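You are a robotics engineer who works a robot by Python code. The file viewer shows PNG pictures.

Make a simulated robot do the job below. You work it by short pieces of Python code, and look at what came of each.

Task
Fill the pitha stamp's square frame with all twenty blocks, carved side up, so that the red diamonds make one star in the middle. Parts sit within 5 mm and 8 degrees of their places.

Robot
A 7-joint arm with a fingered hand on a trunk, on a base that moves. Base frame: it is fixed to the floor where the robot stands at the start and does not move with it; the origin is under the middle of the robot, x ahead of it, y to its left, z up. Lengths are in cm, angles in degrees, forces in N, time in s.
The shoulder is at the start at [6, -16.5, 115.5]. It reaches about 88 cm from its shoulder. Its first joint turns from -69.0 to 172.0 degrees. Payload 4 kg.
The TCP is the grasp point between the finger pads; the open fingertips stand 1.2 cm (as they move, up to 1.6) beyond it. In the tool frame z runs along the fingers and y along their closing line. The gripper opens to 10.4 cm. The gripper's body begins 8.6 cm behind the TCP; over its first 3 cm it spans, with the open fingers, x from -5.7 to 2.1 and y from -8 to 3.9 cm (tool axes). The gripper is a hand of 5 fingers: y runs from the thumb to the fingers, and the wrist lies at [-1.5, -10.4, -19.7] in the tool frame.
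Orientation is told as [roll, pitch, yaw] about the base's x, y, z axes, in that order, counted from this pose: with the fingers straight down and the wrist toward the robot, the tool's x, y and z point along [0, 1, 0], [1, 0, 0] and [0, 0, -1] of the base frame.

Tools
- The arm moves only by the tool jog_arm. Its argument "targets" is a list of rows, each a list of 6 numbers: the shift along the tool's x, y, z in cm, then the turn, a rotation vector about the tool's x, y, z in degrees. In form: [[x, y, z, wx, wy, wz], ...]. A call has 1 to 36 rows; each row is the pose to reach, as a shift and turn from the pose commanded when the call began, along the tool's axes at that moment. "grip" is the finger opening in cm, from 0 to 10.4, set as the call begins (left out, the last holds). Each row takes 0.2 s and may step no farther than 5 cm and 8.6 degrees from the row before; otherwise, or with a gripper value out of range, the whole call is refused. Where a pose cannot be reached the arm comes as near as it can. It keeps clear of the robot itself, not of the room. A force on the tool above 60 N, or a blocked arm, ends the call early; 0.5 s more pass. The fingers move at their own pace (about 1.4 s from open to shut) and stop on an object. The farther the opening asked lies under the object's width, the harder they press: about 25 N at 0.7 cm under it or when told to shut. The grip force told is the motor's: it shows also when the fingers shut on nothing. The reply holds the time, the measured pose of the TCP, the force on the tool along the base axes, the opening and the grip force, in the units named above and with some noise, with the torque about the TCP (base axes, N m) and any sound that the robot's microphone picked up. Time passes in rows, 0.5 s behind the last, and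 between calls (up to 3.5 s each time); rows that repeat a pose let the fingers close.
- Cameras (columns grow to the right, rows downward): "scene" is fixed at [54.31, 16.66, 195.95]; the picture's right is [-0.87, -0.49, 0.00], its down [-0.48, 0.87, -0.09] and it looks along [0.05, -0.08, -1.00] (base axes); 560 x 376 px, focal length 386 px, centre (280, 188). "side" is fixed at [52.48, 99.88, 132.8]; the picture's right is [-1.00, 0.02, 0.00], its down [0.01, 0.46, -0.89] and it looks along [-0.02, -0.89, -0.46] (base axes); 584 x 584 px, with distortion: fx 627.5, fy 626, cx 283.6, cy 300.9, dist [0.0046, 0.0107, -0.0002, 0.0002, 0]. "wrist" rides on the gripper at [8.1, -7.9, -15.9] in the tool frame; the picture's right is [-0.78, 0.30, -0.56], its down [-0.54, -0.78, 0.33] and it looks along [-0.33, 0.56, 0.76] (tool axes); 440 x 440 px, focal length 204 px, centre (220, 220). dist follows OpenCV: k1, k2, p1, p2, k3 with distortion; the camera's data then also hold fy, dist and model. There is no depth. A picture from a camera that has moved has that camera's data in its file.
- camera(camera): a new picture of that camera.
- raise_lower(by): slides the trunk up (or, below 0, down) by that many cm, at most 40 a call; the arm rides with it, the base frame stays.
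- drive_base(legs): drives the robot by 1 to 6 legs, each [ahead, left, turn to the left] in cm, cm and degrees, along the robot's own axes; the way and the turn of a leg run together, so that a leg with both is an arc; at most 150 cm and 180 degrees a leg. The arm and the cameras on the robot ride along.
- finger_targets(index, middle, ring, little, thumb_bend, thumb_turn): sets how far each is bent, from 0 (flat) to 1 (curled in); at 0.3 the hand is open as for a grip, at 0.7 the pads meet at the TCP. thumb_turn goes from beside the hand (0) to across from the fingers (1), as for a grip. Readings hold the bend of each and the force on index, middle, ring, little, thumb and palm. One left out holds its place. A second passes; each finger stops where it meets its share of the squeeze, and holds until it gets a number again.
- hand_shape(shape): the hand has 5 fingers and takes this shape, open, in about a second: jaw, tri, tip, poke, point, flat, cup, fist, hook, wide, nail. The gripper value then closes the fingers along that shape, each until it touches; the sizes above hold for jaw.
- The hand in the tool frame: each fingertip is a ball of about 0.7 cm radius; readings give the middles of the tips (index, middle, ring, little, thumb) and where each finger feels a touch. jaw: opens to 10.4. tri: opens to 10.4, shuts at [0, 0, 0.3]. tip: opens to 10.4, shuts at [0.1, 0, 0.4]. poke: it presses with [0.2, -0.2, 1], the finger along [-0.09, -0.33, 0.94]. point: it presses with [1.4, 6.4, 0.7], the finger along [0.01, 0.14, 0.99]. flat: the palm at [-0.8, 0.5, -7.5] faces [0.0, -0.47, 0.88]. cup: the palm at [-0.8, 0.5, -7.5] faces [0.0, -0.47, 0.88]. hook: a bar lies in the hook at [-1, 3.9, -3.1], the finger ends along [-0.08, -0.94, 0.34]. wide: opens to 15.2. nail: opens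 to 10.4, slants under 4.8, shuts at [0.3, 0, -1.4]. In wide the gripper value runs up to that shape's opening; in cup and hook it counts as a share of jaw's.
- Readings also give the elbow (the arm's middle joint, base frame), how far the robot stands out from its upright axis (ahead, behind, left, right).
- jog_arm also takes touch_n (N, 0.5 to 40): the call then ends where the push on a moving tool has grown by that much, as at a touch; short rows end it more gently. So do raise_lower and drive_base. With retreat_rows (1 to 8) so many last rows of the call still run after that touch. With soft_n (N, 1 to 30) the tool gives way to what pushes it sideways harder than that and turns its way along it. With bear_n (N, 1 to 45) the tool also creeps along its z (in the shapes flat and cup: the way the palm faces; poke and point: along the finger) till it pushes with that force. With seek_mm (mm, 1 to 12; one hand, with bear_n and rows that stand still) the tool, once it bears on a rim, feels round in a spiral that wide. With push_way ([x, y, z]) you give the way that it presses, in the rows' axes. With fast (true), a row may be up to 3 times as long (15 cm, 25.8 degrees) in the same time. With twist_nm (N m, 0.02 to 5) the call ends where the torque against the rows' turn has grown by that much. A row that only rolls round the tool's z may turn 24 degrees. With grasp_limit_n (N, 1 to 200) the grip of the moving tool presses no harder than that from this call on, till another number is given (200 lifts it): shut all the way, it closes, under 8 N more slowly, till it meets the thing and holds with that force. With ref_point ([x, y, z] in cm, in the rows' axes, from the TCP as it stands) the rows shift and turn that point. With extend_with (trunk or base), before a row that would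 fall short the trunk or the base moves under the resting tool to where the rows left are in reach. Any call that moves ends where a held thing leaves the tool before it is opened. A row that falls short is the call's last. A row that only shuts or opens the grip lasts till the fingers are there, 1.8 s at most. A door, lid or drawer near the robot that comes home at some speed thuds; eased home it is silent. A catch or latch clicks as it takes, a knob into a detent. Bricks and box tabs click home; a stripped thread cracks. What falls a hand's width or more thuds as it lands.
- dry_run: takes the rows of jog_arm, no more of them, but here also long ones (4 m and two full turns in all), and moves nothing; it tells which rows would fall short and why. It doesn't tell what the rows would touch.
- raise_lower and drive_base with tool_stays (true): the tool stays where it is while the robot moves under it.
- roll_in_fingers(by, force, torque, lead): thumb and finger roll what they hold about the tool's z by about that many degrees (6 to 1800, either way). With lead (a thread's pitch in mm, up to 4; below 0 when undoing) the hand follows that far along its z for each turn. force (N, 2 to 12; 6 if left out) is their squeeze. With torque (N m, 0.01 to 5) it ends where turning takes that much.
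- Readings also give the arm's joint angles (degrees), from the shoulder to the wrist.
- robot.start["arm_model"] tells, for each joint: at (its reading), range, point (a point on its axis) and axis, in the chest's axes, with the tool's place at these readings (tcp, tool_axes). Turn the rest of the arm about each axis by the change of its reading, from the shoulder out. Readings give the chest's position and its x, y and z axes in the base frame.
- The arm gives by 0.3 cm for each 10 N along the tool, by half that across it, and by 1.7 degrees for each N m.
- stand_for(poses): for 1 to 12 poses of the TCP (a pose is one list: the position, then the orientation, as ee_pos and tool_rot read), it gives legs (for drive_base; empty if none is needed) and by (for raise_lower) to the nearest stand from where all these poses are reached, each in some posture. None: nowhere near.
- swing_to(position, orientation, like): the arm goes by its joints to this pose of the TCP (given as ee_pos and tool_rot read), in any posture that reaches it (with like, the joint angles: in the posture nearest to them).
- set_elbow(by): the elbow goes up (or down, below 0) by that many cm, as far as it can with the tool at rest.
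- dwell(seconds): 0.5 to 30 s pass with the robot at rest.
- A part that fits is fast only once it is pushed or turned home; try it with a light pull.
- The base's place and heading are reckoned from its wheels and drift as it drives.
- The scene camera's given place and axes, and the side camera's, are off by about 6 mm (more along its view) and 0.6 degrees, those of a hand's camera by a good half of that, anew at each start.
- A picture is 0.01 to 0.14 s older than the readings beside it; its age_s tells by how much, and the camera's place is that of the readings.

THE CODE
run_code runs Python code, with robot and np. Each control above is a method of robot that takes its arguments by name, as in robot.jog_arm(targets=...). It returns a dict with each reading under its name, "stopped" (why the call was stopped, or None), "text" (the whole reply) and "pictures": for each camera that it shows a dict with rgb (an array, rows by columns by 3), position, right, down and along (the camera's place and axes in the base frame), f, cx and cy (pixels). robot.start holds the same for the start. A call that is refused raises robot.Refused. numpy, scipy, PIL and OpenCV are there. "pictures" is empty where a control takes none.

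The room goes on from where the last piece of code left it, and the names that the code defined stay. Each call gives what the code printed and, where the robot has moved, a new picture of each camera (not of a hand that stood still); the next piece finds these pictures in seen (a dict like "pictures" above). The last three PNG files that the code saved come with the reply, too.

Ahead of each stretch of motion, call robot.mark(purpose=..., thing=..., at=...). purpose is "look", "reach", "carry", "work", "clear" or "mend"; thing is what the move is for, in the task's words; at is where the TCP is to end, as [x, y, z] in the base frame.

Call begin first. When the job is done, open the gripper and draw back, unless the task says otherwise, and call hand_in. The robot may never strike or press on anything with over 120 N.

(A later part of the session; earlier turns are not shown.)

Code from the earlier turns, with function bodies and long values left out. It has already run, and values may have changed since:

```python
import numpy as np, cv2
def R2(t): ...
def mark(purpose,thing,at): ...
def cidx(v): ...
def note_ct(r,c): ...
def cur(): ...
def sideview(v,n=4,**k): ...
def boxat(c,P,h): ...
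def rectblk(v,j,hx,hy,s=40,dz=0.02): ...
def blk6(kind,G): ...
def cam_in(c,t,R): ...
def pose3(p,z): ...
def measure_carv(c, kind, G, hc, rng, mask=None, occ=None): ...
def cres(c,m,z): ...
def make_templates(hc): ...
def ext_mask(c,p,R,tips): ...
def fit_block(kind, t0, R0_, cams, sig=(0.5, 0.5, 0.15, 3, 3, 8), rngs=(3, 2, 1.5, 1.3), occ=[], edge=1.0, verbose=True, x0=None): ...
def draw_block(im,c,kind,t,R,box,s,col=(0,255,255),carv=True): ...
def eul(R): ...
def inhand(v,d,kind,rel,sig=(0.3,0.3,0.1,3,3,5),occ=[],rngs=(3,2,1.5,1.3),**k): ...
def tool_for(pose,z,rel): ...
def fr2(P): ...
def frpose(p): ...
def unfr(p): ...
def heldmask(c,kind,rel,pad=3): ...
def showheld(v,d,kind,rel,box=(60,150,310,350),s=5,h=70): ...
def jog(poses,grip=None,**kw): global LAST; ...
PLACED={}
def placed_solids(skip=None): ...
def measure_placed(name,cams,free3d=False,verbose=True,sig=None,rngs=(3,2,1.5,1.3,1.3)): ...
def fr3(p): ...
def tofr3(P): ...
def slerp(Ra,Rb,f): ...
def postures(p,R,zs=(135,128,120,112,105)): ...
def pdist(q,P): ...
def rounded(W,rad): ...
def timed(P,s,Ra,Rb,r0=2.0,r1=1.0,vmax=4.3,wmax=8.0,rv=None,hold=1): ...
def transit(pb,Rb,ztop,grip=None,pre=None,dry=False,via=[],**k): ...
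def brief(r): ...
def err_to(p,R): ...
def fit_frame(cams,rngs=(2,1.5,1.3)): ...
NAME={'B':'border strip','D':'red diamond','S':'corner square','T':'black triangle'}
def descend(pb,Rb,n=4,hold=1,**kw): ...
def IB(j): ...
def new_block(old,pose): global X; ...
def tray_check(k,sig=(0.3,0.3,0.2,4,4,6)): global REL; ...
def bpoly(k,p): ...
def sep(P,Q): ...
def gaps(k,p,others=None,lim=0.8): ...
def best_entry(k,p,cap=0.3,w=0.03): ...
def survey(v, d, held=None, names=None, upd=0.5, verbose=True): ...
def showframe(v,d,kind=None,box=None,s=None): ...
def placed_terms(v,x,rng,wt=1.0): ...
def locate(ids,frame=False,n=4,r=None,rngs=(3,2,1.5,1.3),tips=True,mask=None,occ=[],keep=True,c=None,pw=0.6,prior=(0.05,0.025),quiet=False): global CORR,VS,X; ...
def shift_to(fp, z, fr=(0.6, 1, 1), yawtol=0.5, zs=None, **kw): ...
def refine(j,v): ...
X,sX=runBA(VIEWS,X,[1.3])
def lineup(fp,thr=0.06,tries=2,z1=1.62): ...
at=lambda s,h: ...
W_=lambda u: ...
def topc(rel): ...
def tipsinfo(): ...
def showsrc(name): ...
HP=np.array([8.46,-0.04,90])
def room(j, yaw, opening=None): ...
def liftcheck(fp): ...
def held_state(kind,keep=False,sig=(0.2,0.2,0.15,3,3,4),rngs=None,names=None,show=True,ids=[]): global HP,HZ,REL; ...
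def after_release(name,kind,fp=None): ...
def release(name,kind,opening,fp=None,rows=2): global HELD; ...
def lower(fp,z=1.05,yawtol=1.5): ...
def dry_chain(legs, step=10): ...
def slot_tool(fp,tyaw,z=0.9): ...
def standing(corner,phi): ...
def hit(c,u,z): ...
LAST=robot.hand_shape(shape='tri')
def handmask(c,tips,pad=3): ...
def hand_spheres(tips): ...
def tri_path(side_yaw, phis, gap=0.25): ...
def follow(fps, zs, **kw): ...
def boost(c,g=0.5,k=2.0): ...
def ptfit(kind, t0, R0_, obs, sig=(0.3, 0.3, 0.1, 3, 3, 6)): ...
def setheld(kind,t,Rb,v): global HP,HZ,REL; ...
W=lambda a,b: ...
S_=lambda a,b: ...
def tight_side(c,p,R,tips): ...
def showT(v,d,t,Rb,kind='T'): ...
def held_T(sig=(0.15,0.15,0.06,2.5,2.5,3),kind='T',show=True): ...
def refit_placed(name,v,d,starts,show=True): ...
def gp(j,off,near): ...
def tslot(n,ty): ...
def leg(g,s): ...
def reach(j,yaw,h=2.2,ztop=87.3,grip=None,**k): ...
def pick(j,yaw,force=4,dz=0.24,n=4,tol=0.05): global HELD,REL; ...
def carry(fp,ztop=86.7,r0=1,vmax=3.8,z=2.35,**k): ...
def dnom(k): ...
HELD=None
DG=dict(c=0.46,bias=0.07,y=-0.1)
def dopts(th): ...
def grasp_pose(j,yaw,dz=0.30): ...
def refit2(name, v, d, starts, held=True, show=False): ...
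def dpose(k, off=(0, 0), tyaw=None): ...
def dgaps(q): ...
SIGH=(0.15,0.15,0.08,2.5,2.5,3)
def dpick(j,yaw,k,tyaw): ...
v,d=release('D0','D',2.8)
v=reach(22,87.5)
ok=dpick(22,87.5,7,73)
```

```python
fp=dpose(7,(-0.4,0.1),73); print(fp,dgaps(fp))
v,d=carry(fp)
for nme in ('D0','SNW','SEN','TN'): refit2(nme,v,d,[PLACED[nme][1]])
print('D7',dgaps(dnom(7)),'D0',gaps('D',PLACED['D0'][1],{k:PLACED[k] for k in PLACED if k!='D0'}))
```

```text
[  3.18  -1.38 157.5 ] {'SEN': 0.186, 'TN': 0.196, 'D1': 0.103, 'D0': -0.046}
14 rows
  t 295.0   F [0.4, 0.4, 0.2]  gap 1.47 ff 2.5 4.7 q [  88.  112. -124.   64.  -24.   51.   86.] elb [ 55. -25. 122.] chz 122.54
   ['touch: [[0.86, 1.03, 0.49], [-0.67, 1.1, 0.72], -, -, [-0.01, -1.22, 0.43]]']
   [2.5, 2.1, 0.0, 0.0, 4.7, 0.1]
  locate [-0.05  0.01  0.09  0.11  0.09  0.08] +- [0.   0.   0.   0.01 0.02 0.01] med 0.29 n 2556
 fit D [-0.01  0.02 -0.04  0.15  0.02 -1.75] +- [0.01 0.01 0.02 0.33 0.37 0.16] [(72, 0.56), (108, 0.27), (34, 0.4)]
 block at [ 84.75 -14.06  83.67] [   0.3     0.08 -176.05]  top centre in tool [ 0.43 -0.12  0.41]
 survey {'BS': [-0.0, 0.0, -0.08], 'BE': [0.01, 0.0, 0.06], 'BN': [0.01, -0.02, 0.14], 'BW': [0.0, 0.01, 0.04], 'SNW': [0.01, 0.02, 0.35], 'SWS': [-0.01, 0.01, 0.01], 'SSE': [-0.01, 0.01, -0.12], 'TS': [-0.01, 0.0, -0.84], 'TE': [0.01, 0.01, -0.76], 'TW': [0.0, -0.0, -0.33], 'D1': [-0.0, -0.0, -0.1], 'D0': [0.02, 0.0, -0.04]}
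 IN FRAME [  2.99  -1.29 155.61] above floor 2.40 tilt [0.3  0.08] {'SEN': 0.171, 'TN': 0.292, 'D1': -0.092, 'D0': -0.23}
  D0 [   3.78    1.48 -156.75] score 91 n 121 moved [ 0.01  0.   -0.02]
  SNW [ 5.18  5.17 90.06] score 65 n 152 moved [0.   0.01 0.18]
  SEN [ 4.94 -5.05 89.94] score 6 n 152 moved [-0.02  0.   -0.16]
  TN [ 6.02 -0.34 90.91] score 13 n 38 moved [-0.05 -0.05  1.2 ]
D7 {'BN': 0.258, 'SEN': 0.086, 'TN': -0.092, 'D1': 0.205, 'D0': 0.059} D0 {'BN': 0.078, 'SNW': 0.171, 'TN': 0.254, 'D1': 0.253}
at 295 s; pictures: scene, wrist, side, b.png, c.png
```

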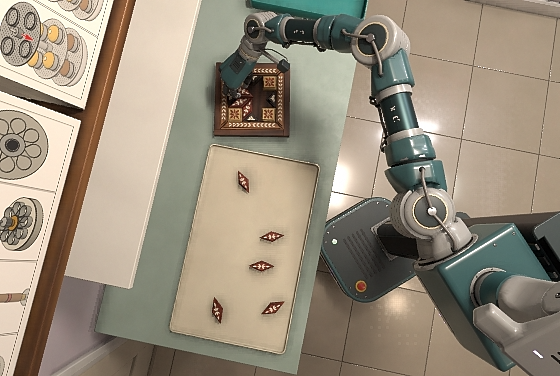

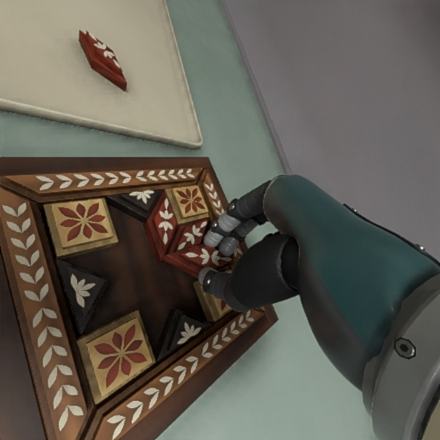

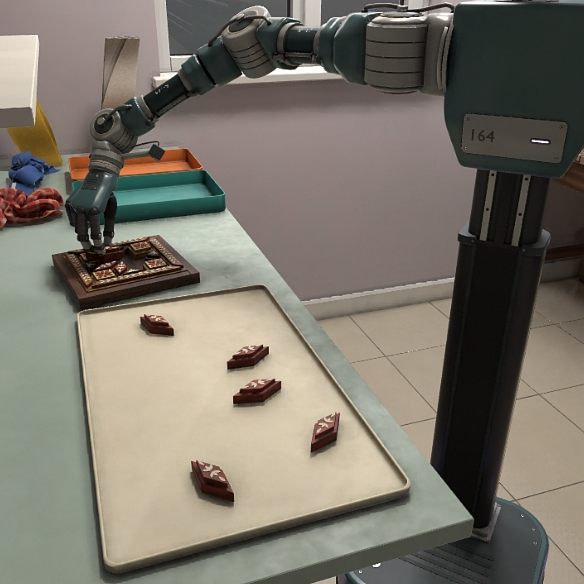

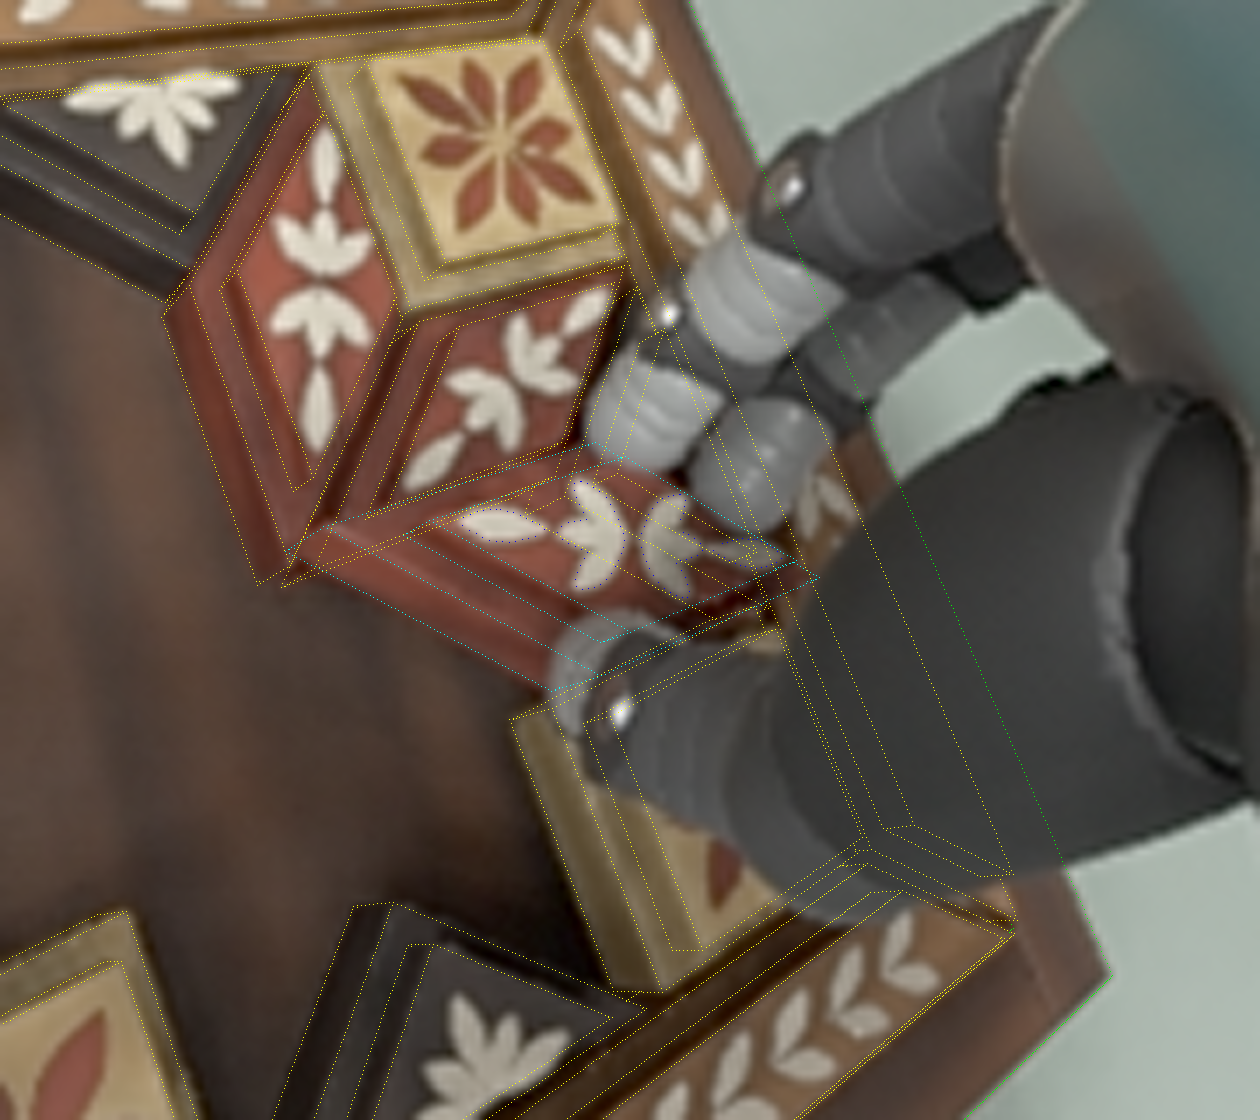

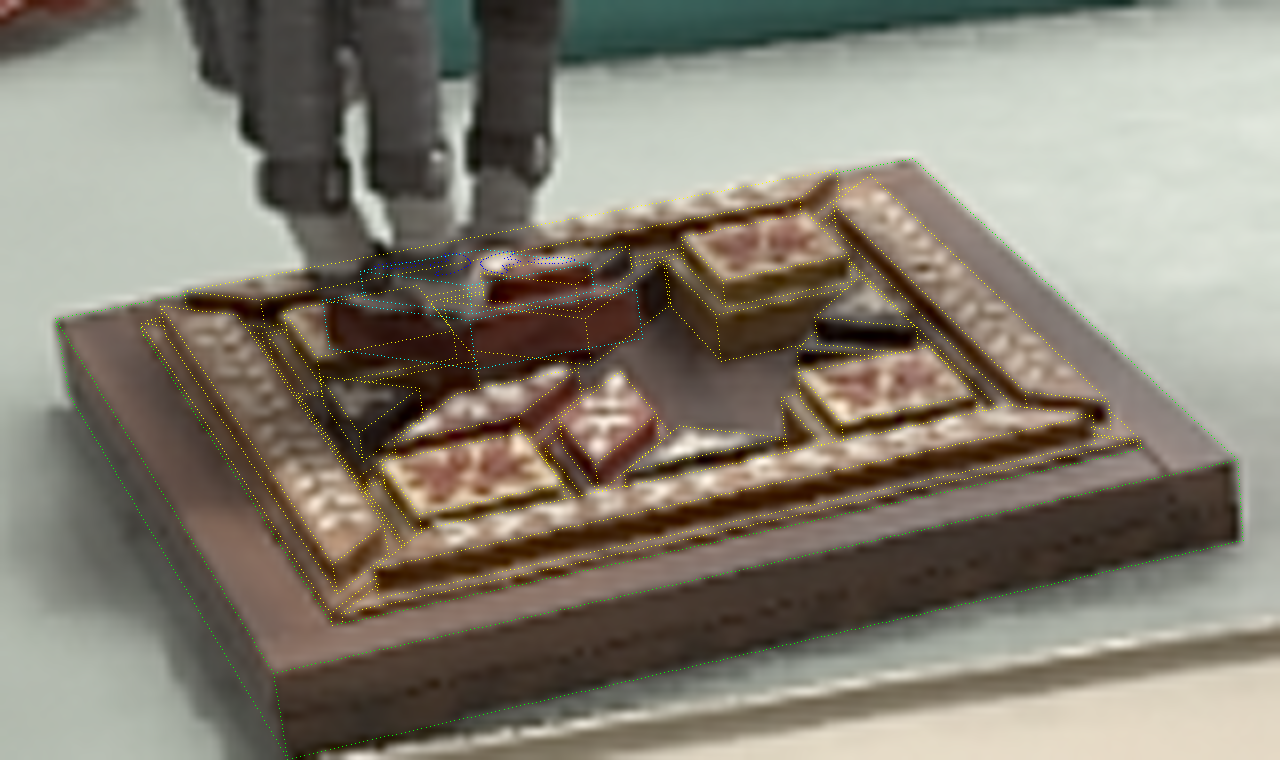

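```python
PLACED['TN'][1]=np.array([6.07,-0.29,89.7])
offs=[(-0.35,0.2),(-0.28,0.35),(-0.25,0.58),(-0.25,0.58),(-0.27,0.0),(-0.27,-0.62),(-0.27,-0.62),(-0.35,-0.02),(-0.35,-0.02)]
r=follow([dpose(7,o) for o in offs],[1.9,1.58,1.55,1.55,1.55,1.55,1.55,1.5,1.5],touch_n=2.5)
v,d=held_state('D',sig=SIGH,show=False)
q=PLACED['D0'][1].copy(); refit2('D0',v,d,[q,q+[0,0.15,0],q+[0,0.15,-2]])
q=PLACED['SEN'][1].copy(); refit2('SEN',v,d,[q,q+[0,-0.18,0]],show=True)
print(dgaps(HP),dgaps(dnom(7))); showframe(v,d,'D')
```

```text
9 rows
  t 297.2   F [0.1, 0.4, -0.5]  gap 1.48 ff 2.3 5.0 q [  91.  110. -128.   59.  -22.   53.   82.] elb [ 56. -25. 121.] chz 122.54
   ['touch: [[0.79, 0.96, 0.52], [-1.0, 1.06, 0.74], -, -, [-0.07, -1.17, 0.45]]']
  locate [-0.03 -0.02  0.07  0.07  0.07  0.04] +- [0.   0.   0.   0.01 0.02 0.01] med 0.29 n 2525
 fit D [-0.03  0.03  0.02 -0.6  -1.81  2.59] +- [0.01 0.01 0.02 0.34 0.42 0.14] [(75, 0.53), (95, 0.46), (20, 0.31)]
 block at [ 85.28 -14.21  82.77] [  -0.36   -1.72 -171.44]  top centre in tool [ 0.38 -0.14  0.39]
 survey {'BS': [0.0, 0.0, -0.1], 'BE': [-0.0, 0.0, 0.01], 'BN': [0.0, -0.01, 0.04], 'BW': [0.0, 0.0, 0.03], 'SNW': [-0.0, -0.01, -0.05], 'SWS': [-0.01, -0.0, -0.09], 'SSE': [-0.01, 0.0, -0.05], 'TS': [0.0, 0.0, -0.18], 'TE': [-0.0, 0.0, -0.41], 'TW': [0.0, -0.01, -0.18], 'D1': [-0.0, -0.01, -0.06], 'D0': [-0.02, 0.08, -0.74]}
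 IN FRAME [  3.38  -1.66 160.22] above floor 1.50 tilt [-0.36 -1.72] {'BN': 0.397, 'SEN': -0.116, 'TN': 0.089, 'D1': 0.534, 'D0': 0.297}
  D0 [   3.77    1.56 -157.51] score 100 n 136 moved [-0.01  0.04 -0.39]
  start [ 4.94 -5.05 89.94] -> [ 4.95 -5.23 89.93] score 6.1 152
  start [ 4.94 -5.23 89.94] -> [ 4.95 -5.23 89.92] score 6.1 152
  SEN [ 4.95 -5.23 89.93] score 6 n 152 moved [ 0.02 -0.19 -0.01]
{'BN': 0.397, 'SEN': 0.07, 'TN': 0.089, 'D1': 0.534, 'D0': 0.337} {'BN': 0.259, 'SEN': 0.272, 'TN': -0.017, 'D1': 0.206, 'D0': 0.186}
at 297 s; pictures: scene, wrist, side, b.png, c.png
```

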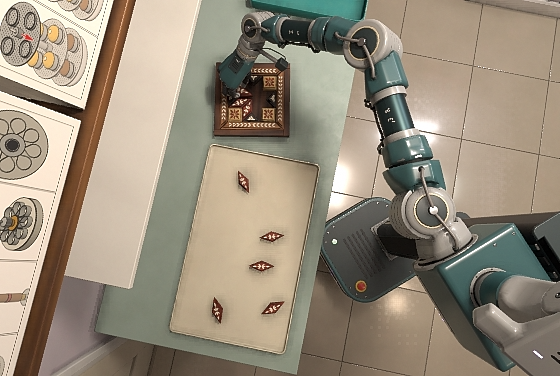

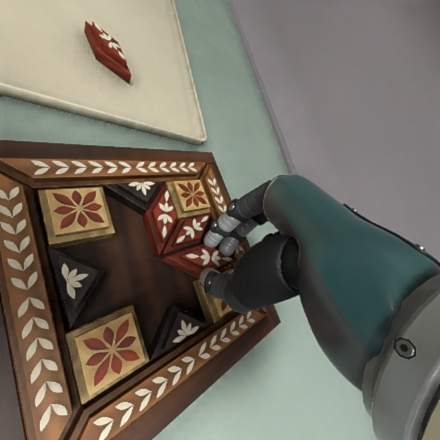

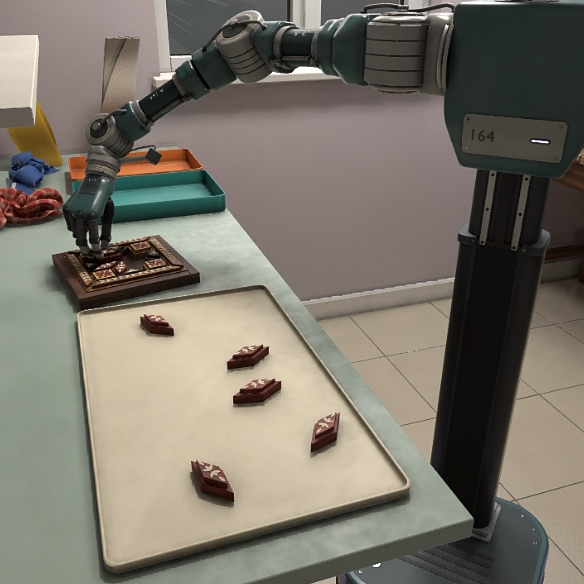

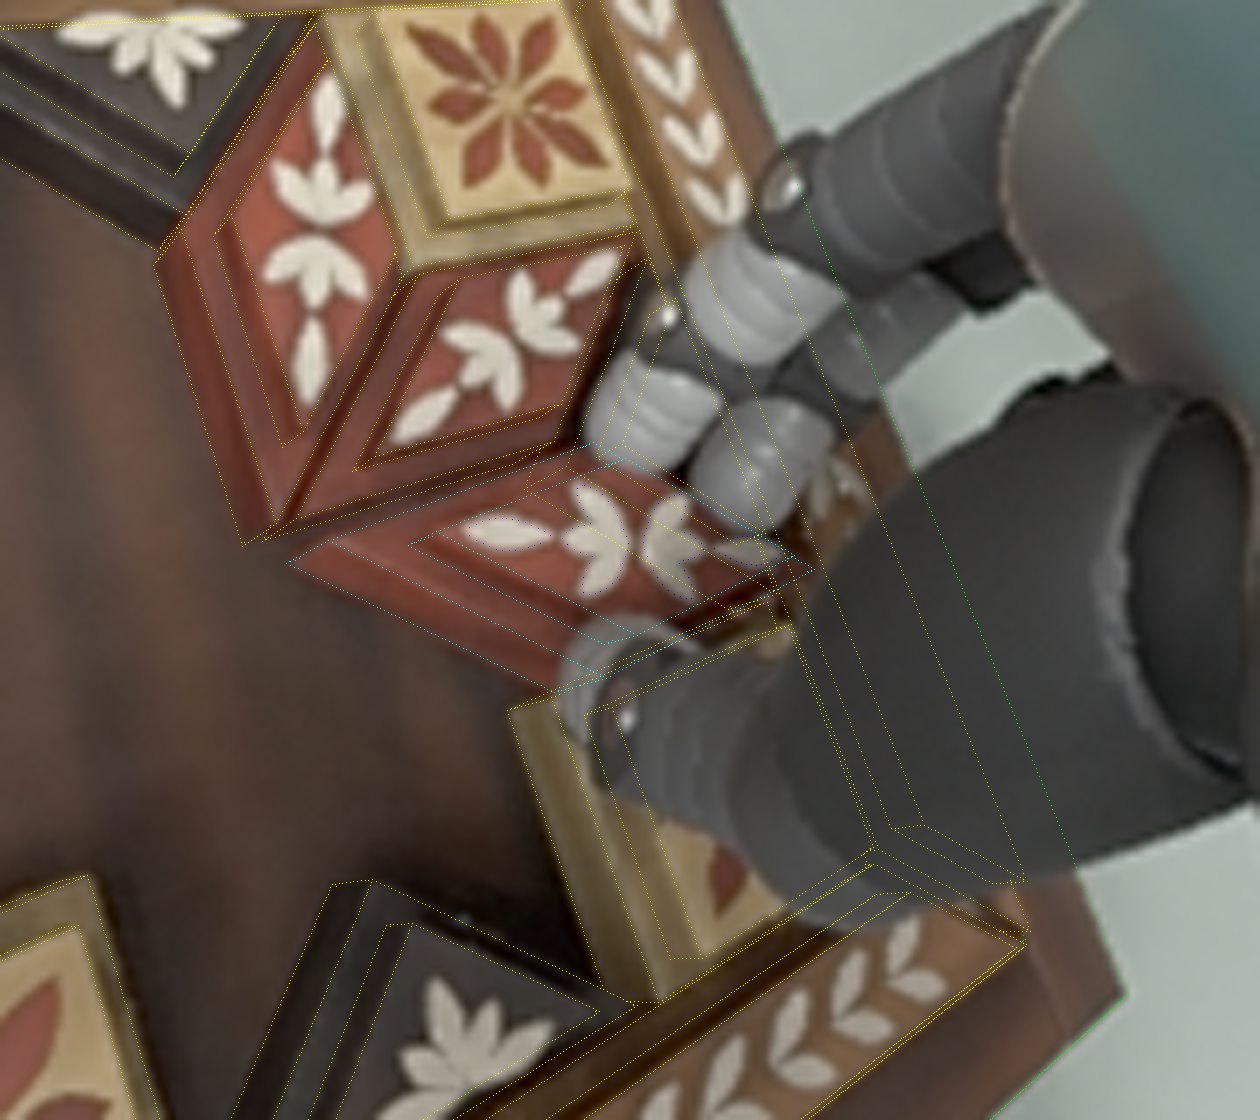

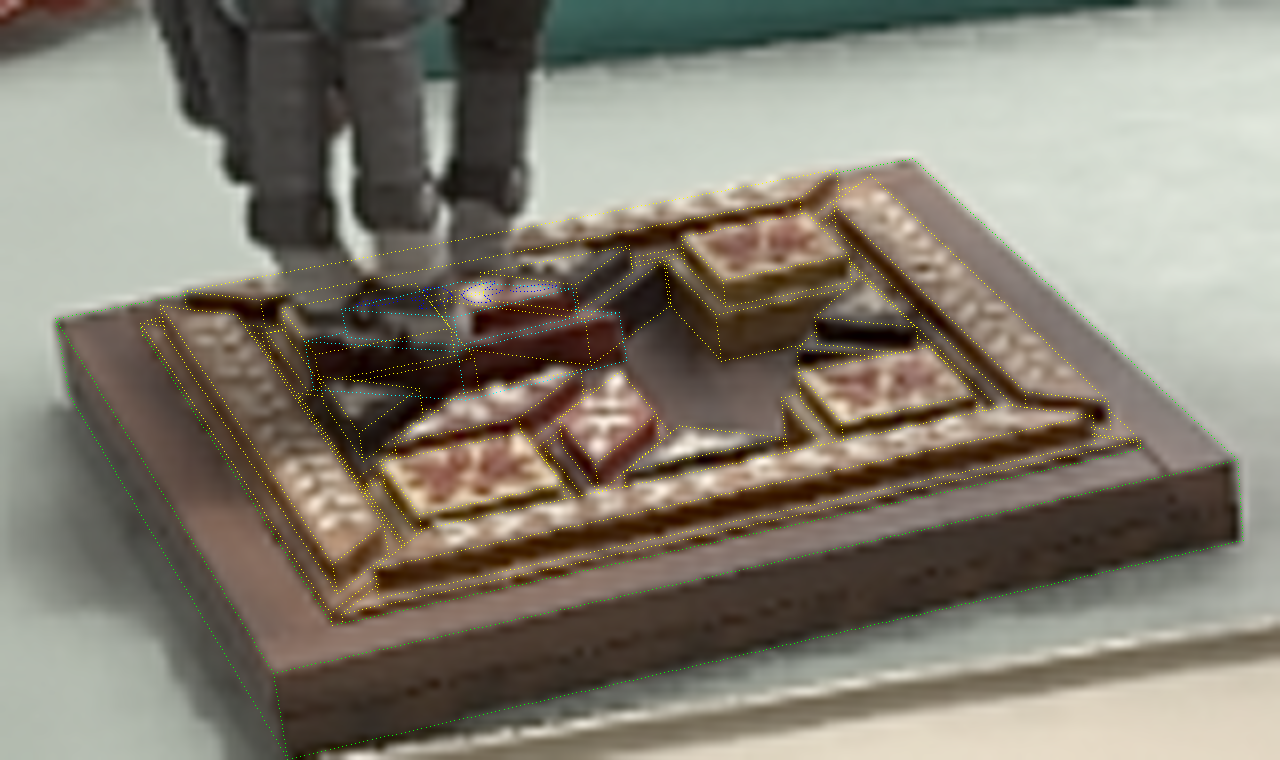

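```python
fp=dpose(7,(-0.33,-0.06)); fp[2]+=1.0; print(dgaps(fp))
r=shift_to(fp,1.45,fr=(0.7,1,1),yawtol=0.8,touch_n=2.5)
v,d=held_state('D',sig=SIGH,show=False)
```

```text
{'BN': 0.565, 'SEN': 0.205, 'TN': 0.2, 'D1': 0.316, 'D0': 0.236}
3 rows
  t 298.1   F [0.8, 0.0, -0.1]  gap 1.45 ff 2.3 4.4 q [  90.  111. -127.   61.  -22.   51.   84.] elb [ 55. -25. 121.] chz 122.54
   ['touch: [[0.83, 0.93, 0.46], [-0.9, 1.07, 0.58], -, -, [-0.19, -1.17, 0.36]]']
  locate [0.03 0.13 0.03 0.13 0.05 0.05] +- [0.   0.   0.   0.01 0.02 0.01] med 0.26 n 2537
 fit D [ 0.02  0.03 -0.    0.07  1.51 -0.82] +- [0.01 0.01 0.02 0.35 0.39 0.16] [(76, 0.52), (92, 0.42), (24, 0.42)]
 block at [ 85.03 -14.19  82.72] [  -0.29   -0.28 -174.02]  top centre in tool [ 0.39 -0.18  0.39]
 survey {'BS': [-0.0, 0.0, -0.03], 'BE': [0.0, 0.0, 0.04], 'BN': [-0.0, -0.0, 0.11], 'BW': [-0.0, 0.0, 0.03], 'SNW': [-0.01, -0.0, 0.03], 'SWS': [-0.0, 0.0, -0.02], 'SSE': [-0.0, 0.01, -0.06], 'TS': [-0.01, 0.0, 0.14], 'TE': [0.0, 0.01, 0.01], 'TW': [-0.0, 0.0, 0.03], 'D1': [-0.0, -0.0, -0.03], 'D0': [-0.01, 0.0, -0.12]}
 IN FRAME [  3.17  -1.53 157.65] above floor 1.45 tilt [-0.29 -0.28] {'BN': 0.671, 'SEN': 0.225, 'TN': 0.3, 'D1': 0.253, 'D0': 0.23}
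at 298 s; pictures: scene, wrist, side
```

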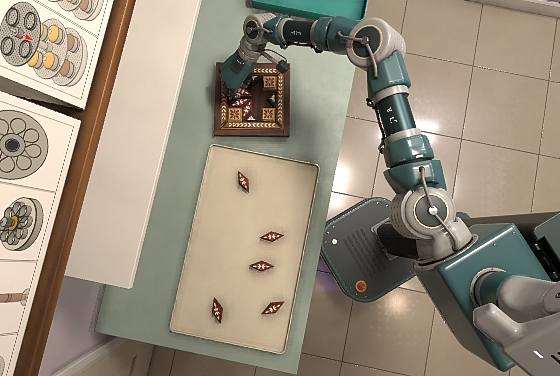

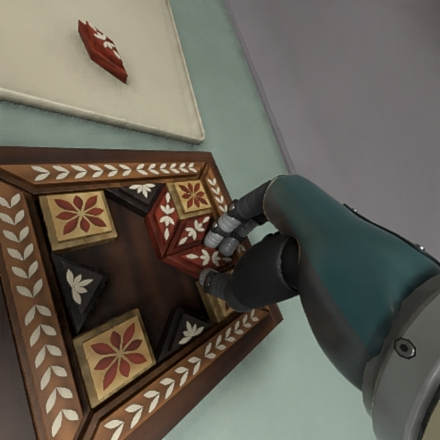

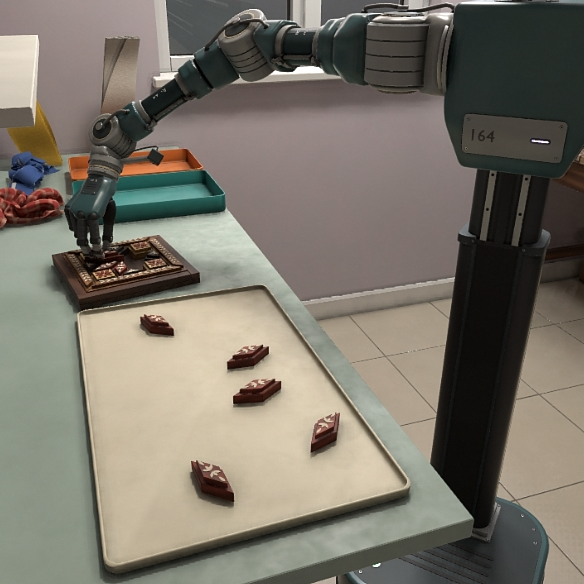

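```python
offs=[(-0.38,-0.05),(-0.35,-0.06),(-0.12,-0.13),(0.12,-0.15),(0.16,-0.02),(0.16,0.1),(0.16,0.1)]
for o in offs: print(dgaps(dpose(7,o)))
r=follow([dpose(7,o) for o in offs],[1.2,1.02,1.0,1.0,1.0,1.0,1.0],touch_n=2.0)
v,d=held_state('D',sig=SIGH)
```

```text
{'SEN': 0.221, 'TN': 0.288, 'D1': 0.25, 'D0': 0.237}
{'SEN': 0.211, 'TN': 0.274, 'D1': 0.26, 'D0': 0.246}
{'BN': 0.382, 'SEN': 0.141, 'TN': 0.16, 'D1': 0.33, 'D0': 0.316}
{'BN': 0.142, 'SEN': 0.122, 'TN': 0.003, 'D1': 0.398, 'D0': 0.336}
{'BN': 0.101, 'SEN': 0.252, 'TN': -0.117, 'D1': 0.334, 'D0': 0.206}
{'BN': 0.101, 'SEN': 0.372, 'TN': -0.201, 'D1': 0.249, 'D0': 0.086}
{'BN': 0.101, 'SEN': 0.372, 'TN': -0.201, 'D1': 0.249, 'D0': 0.086}
7 rows
  t 299.6   F [-0.1, 1.2, 0.6]  gap 1.45 ff 2.3 4.5 q [  92.  110. -128.   60.  -23.   51.   84.] elb [ 56. -25. 120.] chz 122.27
   ['touch: [[0.81, 0.85, 0.52], [-1.0, 1.02, 0.69], -, -, [-0.1, -1.24, 0.31]]']
  locate [-0.08  0.09  0.    0.08  0.03  0.02] +- [0.   0.   0.   0.01 0.01 0.01] med 0.26 n 2438
 fit D [-0.    0.01  0.    1.09  0.17 -0.29] +- [0.01 0.01 0.02 0.41 0.41 0.17] [(71, 0.41), (92, 0.44), (19, 0.43)]
 block at [ 85.39 -13.85  82.29] [   0.77   -0.06 -174.25]  top centre in tool [ 0.38 -0.18  0.39]
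 survey {'BS': [-0.0, -0.0, -0.02], 'BE': [-0.0, 0.0, -0.0], 'BN': [-0.0, 0.0, -0.01], 'BW': [-0.0, 0.0, -0.0], 'SNW': [-0.0, 0.0, -0.07], 'SWS': [-0.0, 0.0, 0.06], 'SSE': [-0.0, 0.01, -0.03], 'TS': [0.01, 0.0, -0.15], 'TE': [0.0, 0.01, 0.11], 'TW': [-0.0, 0.0, 0.13], 'D1': [-0.0, 0.0, -0.1], 'D0': [-0.0, -0.0, 0.01]}
 IN FRAME [  3.66  -1.41 157.41] above floor 1.03 tilt [ 0.77 -0.06] {'BN': 0.189, 'SEN': 0.351, 'TN': -0.12, 'D1': 0.204, 'D0': 0.105}
at 300 s; pictures: scene, wrist, side, b.png, c.png
```

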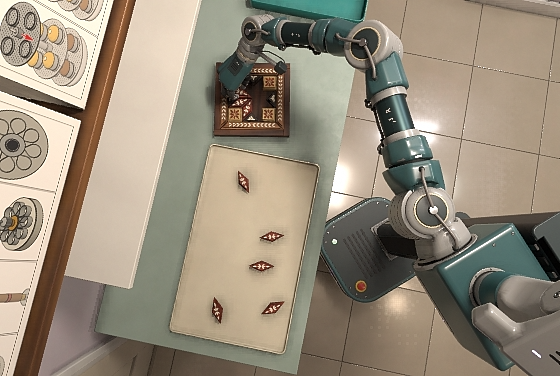

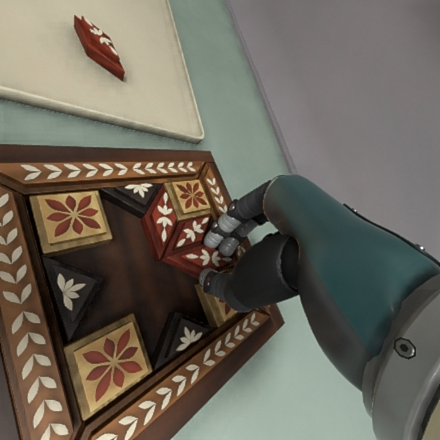

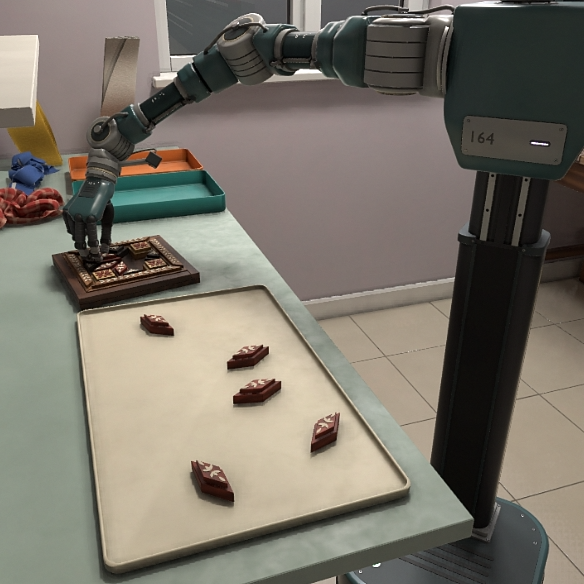

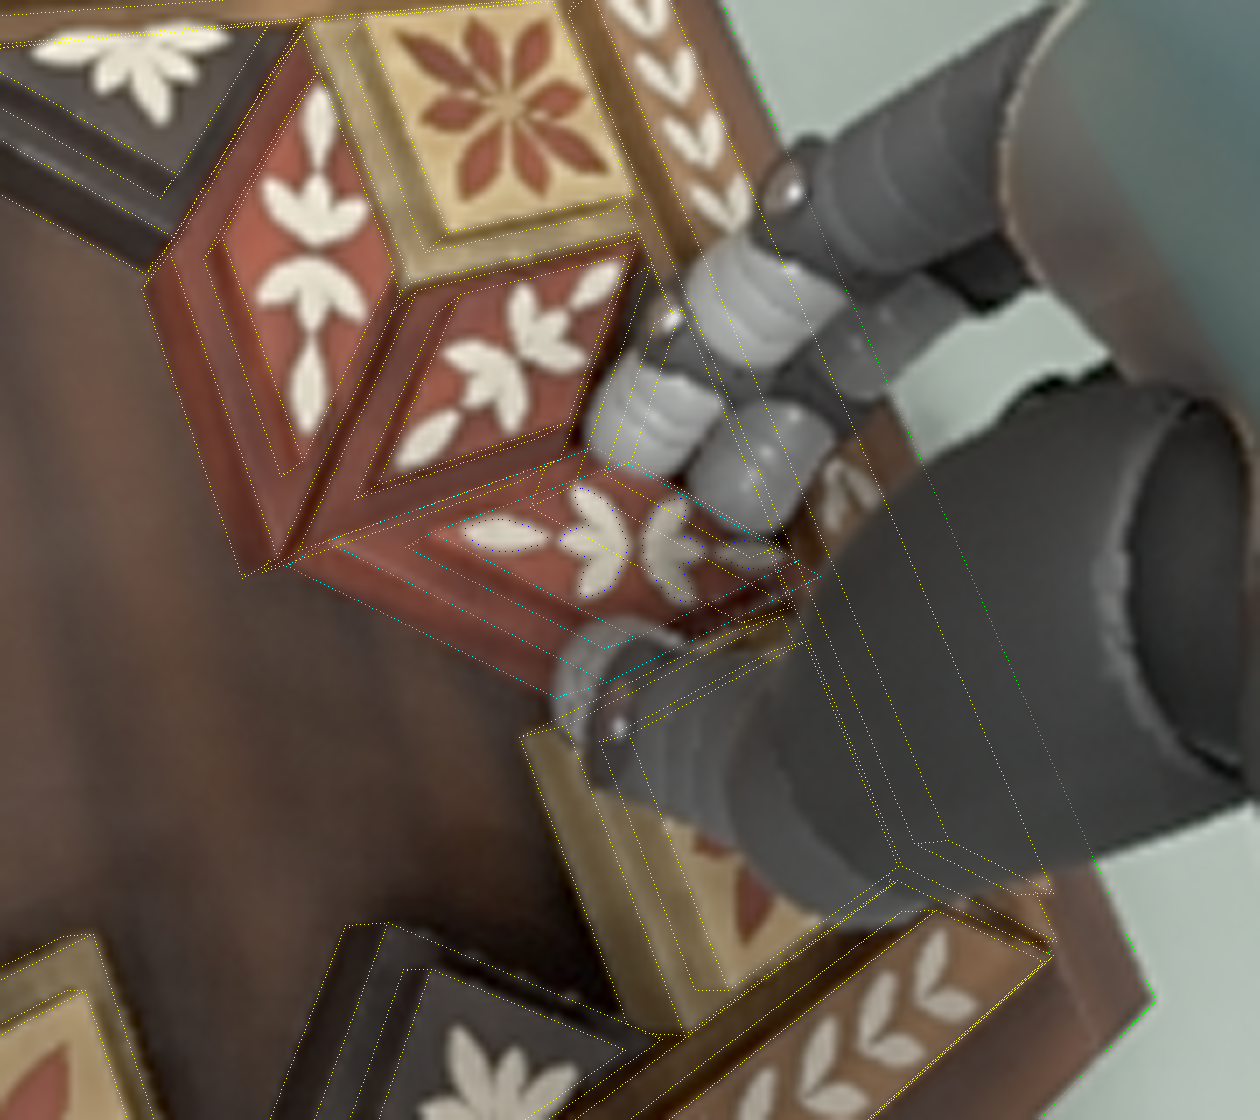

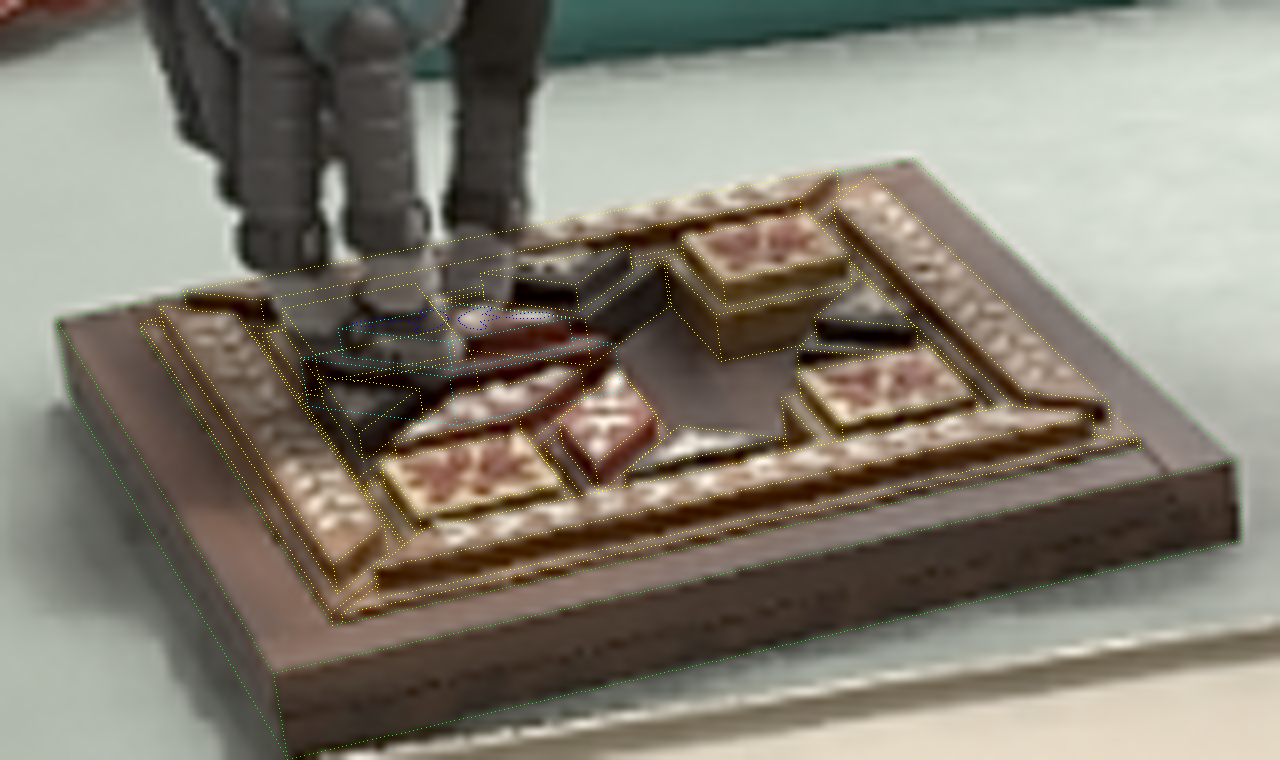

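```python
src='''
def drelease(name,k,lean=0.15,opening=2.8):
    global HELD
    p0,Ra=cur(); pp=p0+np.r_[(Ra@[0,lean,0])[:2],0]; mark('clear',NAME['D'],pp)
    jog([(pp,Ra)]*2,grip=opening); HELD=None
    v,d=after_release(name,'D'); ty=R2(-X[27])@Ra[:2,1]
    refit2(name,v,d,[HP,HP-np.r_[0.18*ty,0],HP+np.r_[0.12*ty,0],HP-np.r_[0.1*ty,3],HP-np.r_[0.1*ty,-3]])
    q=PLACED[name][1]; e=q-dnom(k); e[2]=(e[2]+90)%180-90; print(' off nominal',e,'release shift',q-HP,'along tool y %.2f'%((q-HP)[:2]@ty))
    return v,d
'''
open('lib51.py','w').write(src); exec(src)
PLACED['TN'][1]=np.array([6.09,-0.1,90.0])
v,d=drelease('D7',7); print('D6',dgaps(dnom(6)))
```

```text
2 rows
  t 300.5   F [0.4, 0.6, 0.2]  gap 1.91 ff 0.0 0.0 q [  92.  110. -128.   60.  -23.   51.   84.] elb [ 56. -25. 121.] chz 122.27
  locate [-0.14 -0.03 -0.14  0.08  0.09  0.08] +- [0.   0.   0.   0.01 0.02 0.01] med 0.30 n 2370
 fit D [ 0.01  0.01  0.02 -0.37 -0.06  0.05] +- [0.02 0.01 0.02 0.41 0.43 0.15] [(100, 0.38), (112, 0.31), (14, 0.15)]
 PLACED D7 [  3.75  -1.54 157.7 ] free fit: z 0.02 tilt [-0.37 -0.06] {'BN': 0.09, 'SEN': 0.216, 'TN': 0.054, 'D1': 0.371, 'D0': 0.237}
 survey {'BS': [-0.0, -0.0, -0.01], 'BE': [-0.0, 0.0, -0.05], 'BN': [-0.01, -0.0, -0.06], 'BW': [0.0, -0.0, 0.02], 'SNW': [0.0, -0.0, -0.01], 'SWS': [-0.0, -0.0, -0.01], 'SSE': [-0.0, 0.01, -0.01], 'TS': [-0.0, -0.0, -0.07], 'TE': [-0.01, 0.0, 0.03], 'TW': [0.0, -0.0, 0.08], 'D1': [0.0, 0.0, -0.08], 'D0': [-0.0, 0.09, -0.19]}
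  D7 [  3.75  -1.54 157.63] score 76 n 127 moved [-0.    0.   -0.07]
 off nominal [ 0.16 -0.05  0.13] release shift [ 0.09 -0.13  0.22] along tool y -0.02
D6 {'BE': 0.271, 'SEN': -0.008, 'TE': 0.236, 'D1': 0.215, 'D0': 0.4, 'D7': 0.181}
at 301 s; pictures: scene, wrist, side, b.png, c.png
```

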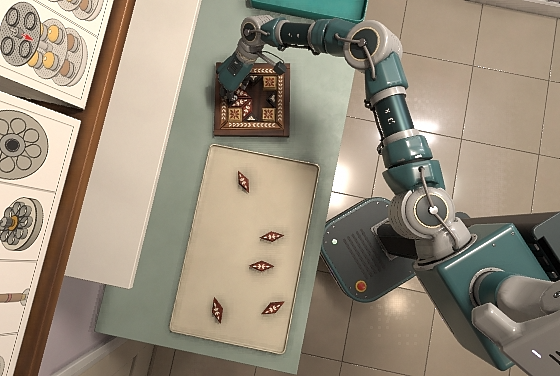

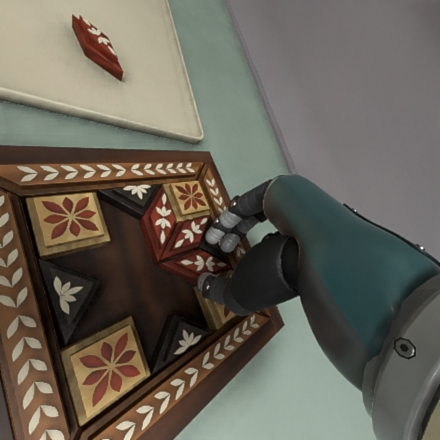

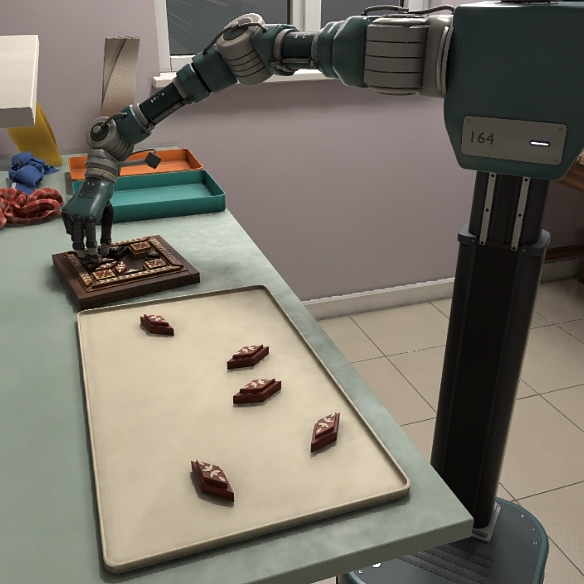

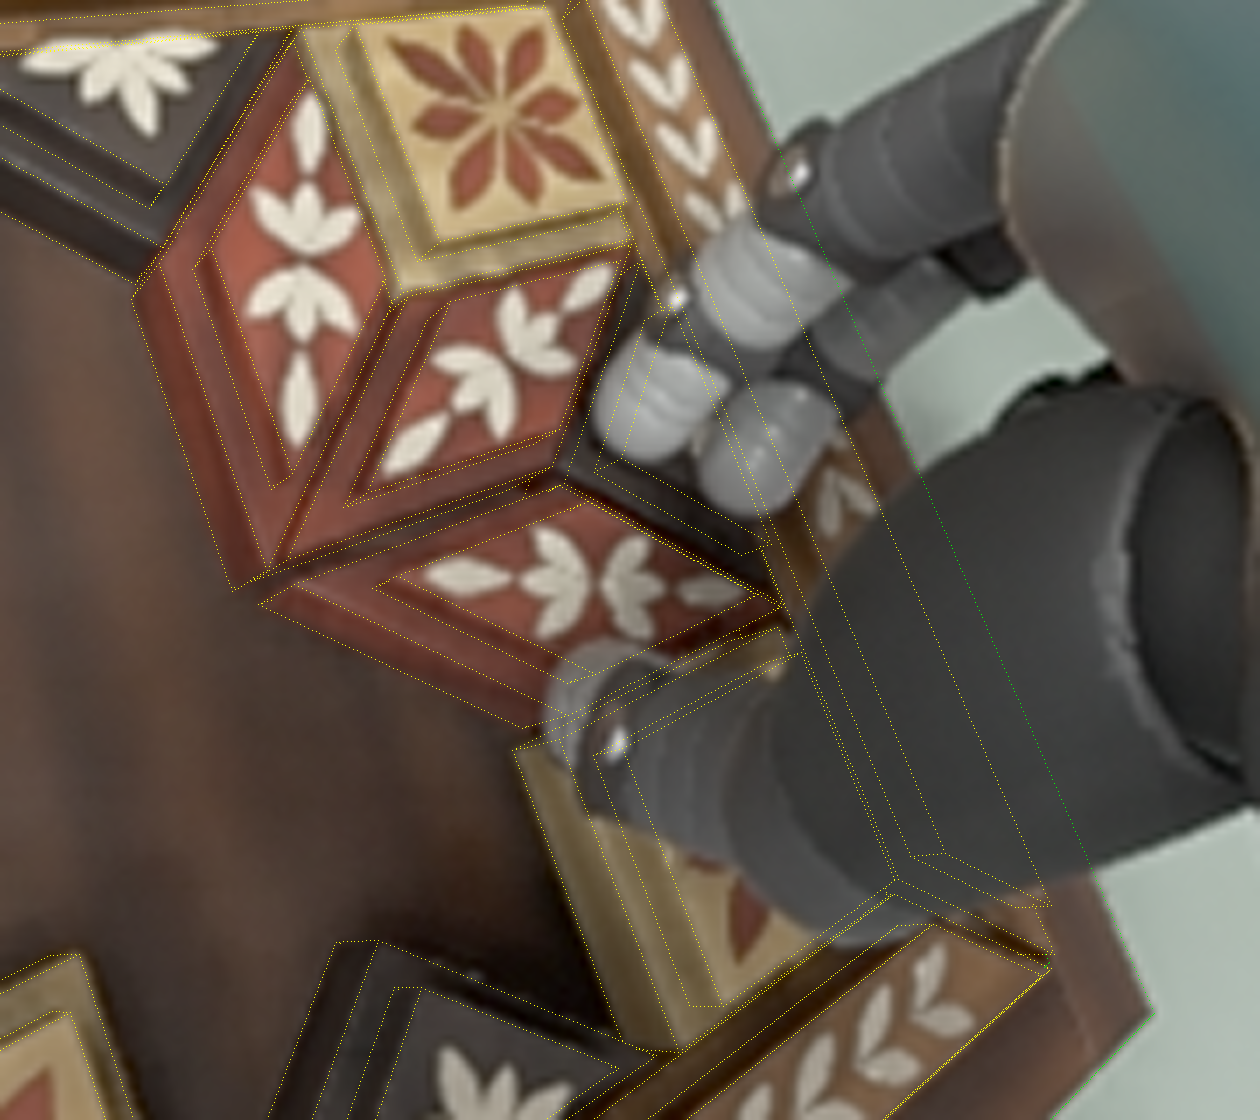

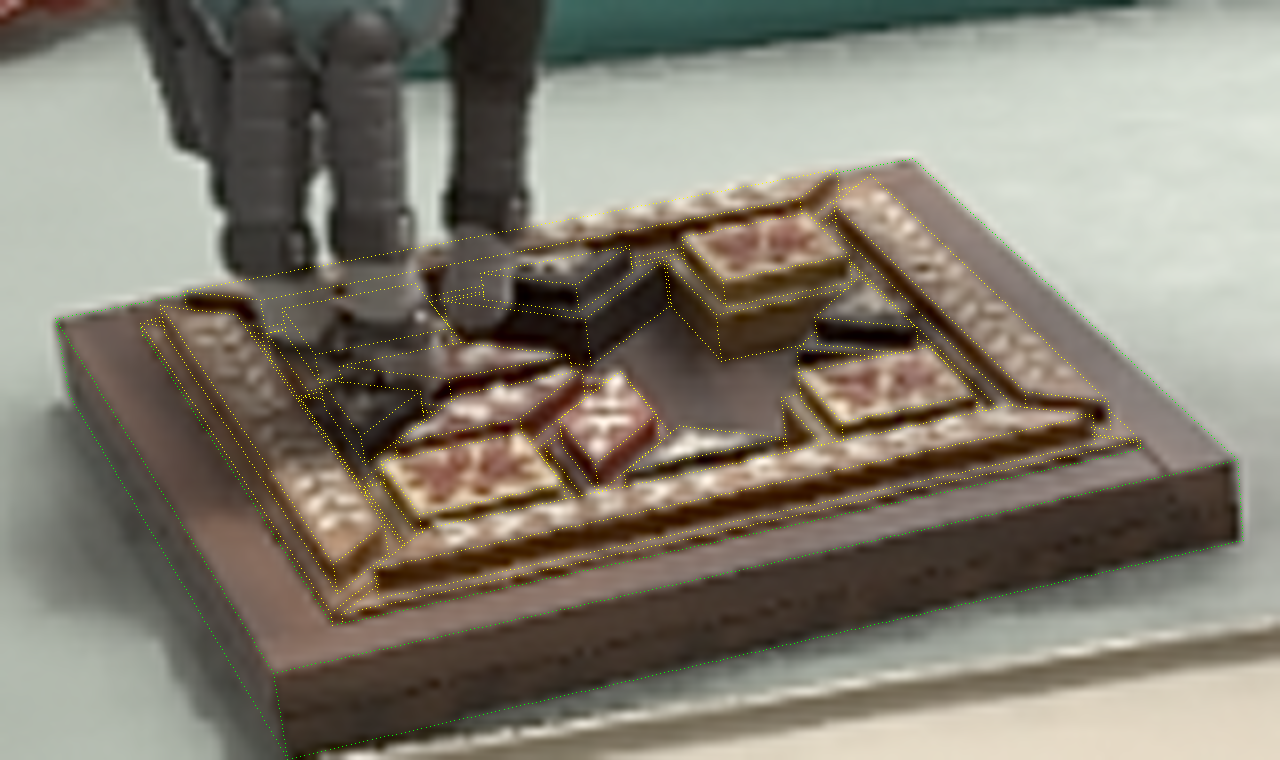

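```python
refit2('D0',v,d,[PLACED['D0'][1]]); DG['bias']=0.01
v=reach(0,33); refine(0,v)
print(LAST['finger_gap'])
```

```text
D0 [   3.76    1.65 -157.74] score 107 n 136 moved [-0.    0.05 -0.08]
11 rows
  t 303.9   F [0.1, 0.3, 0.1]  gap 2.97 ff 0.1 0.1 q [  6. 108. -61. 123.   2. -34. 118.] elb [ 61. -16. 131.] chz 122.33
  locate [-0.08  0.05  0.02 -0.03 -0.01 -0.01] +- [0.01 0.01 0.01 0.02 0.02 0.02] med 0.35 n 580
  error in tool axes [0.29 0.15 0.13] [ 0.18 -0.14  0.21]
  refine 0 [-0.03  0.03 -0.17]
2.97
at 304 s; pictures: scene, wrist, side
```

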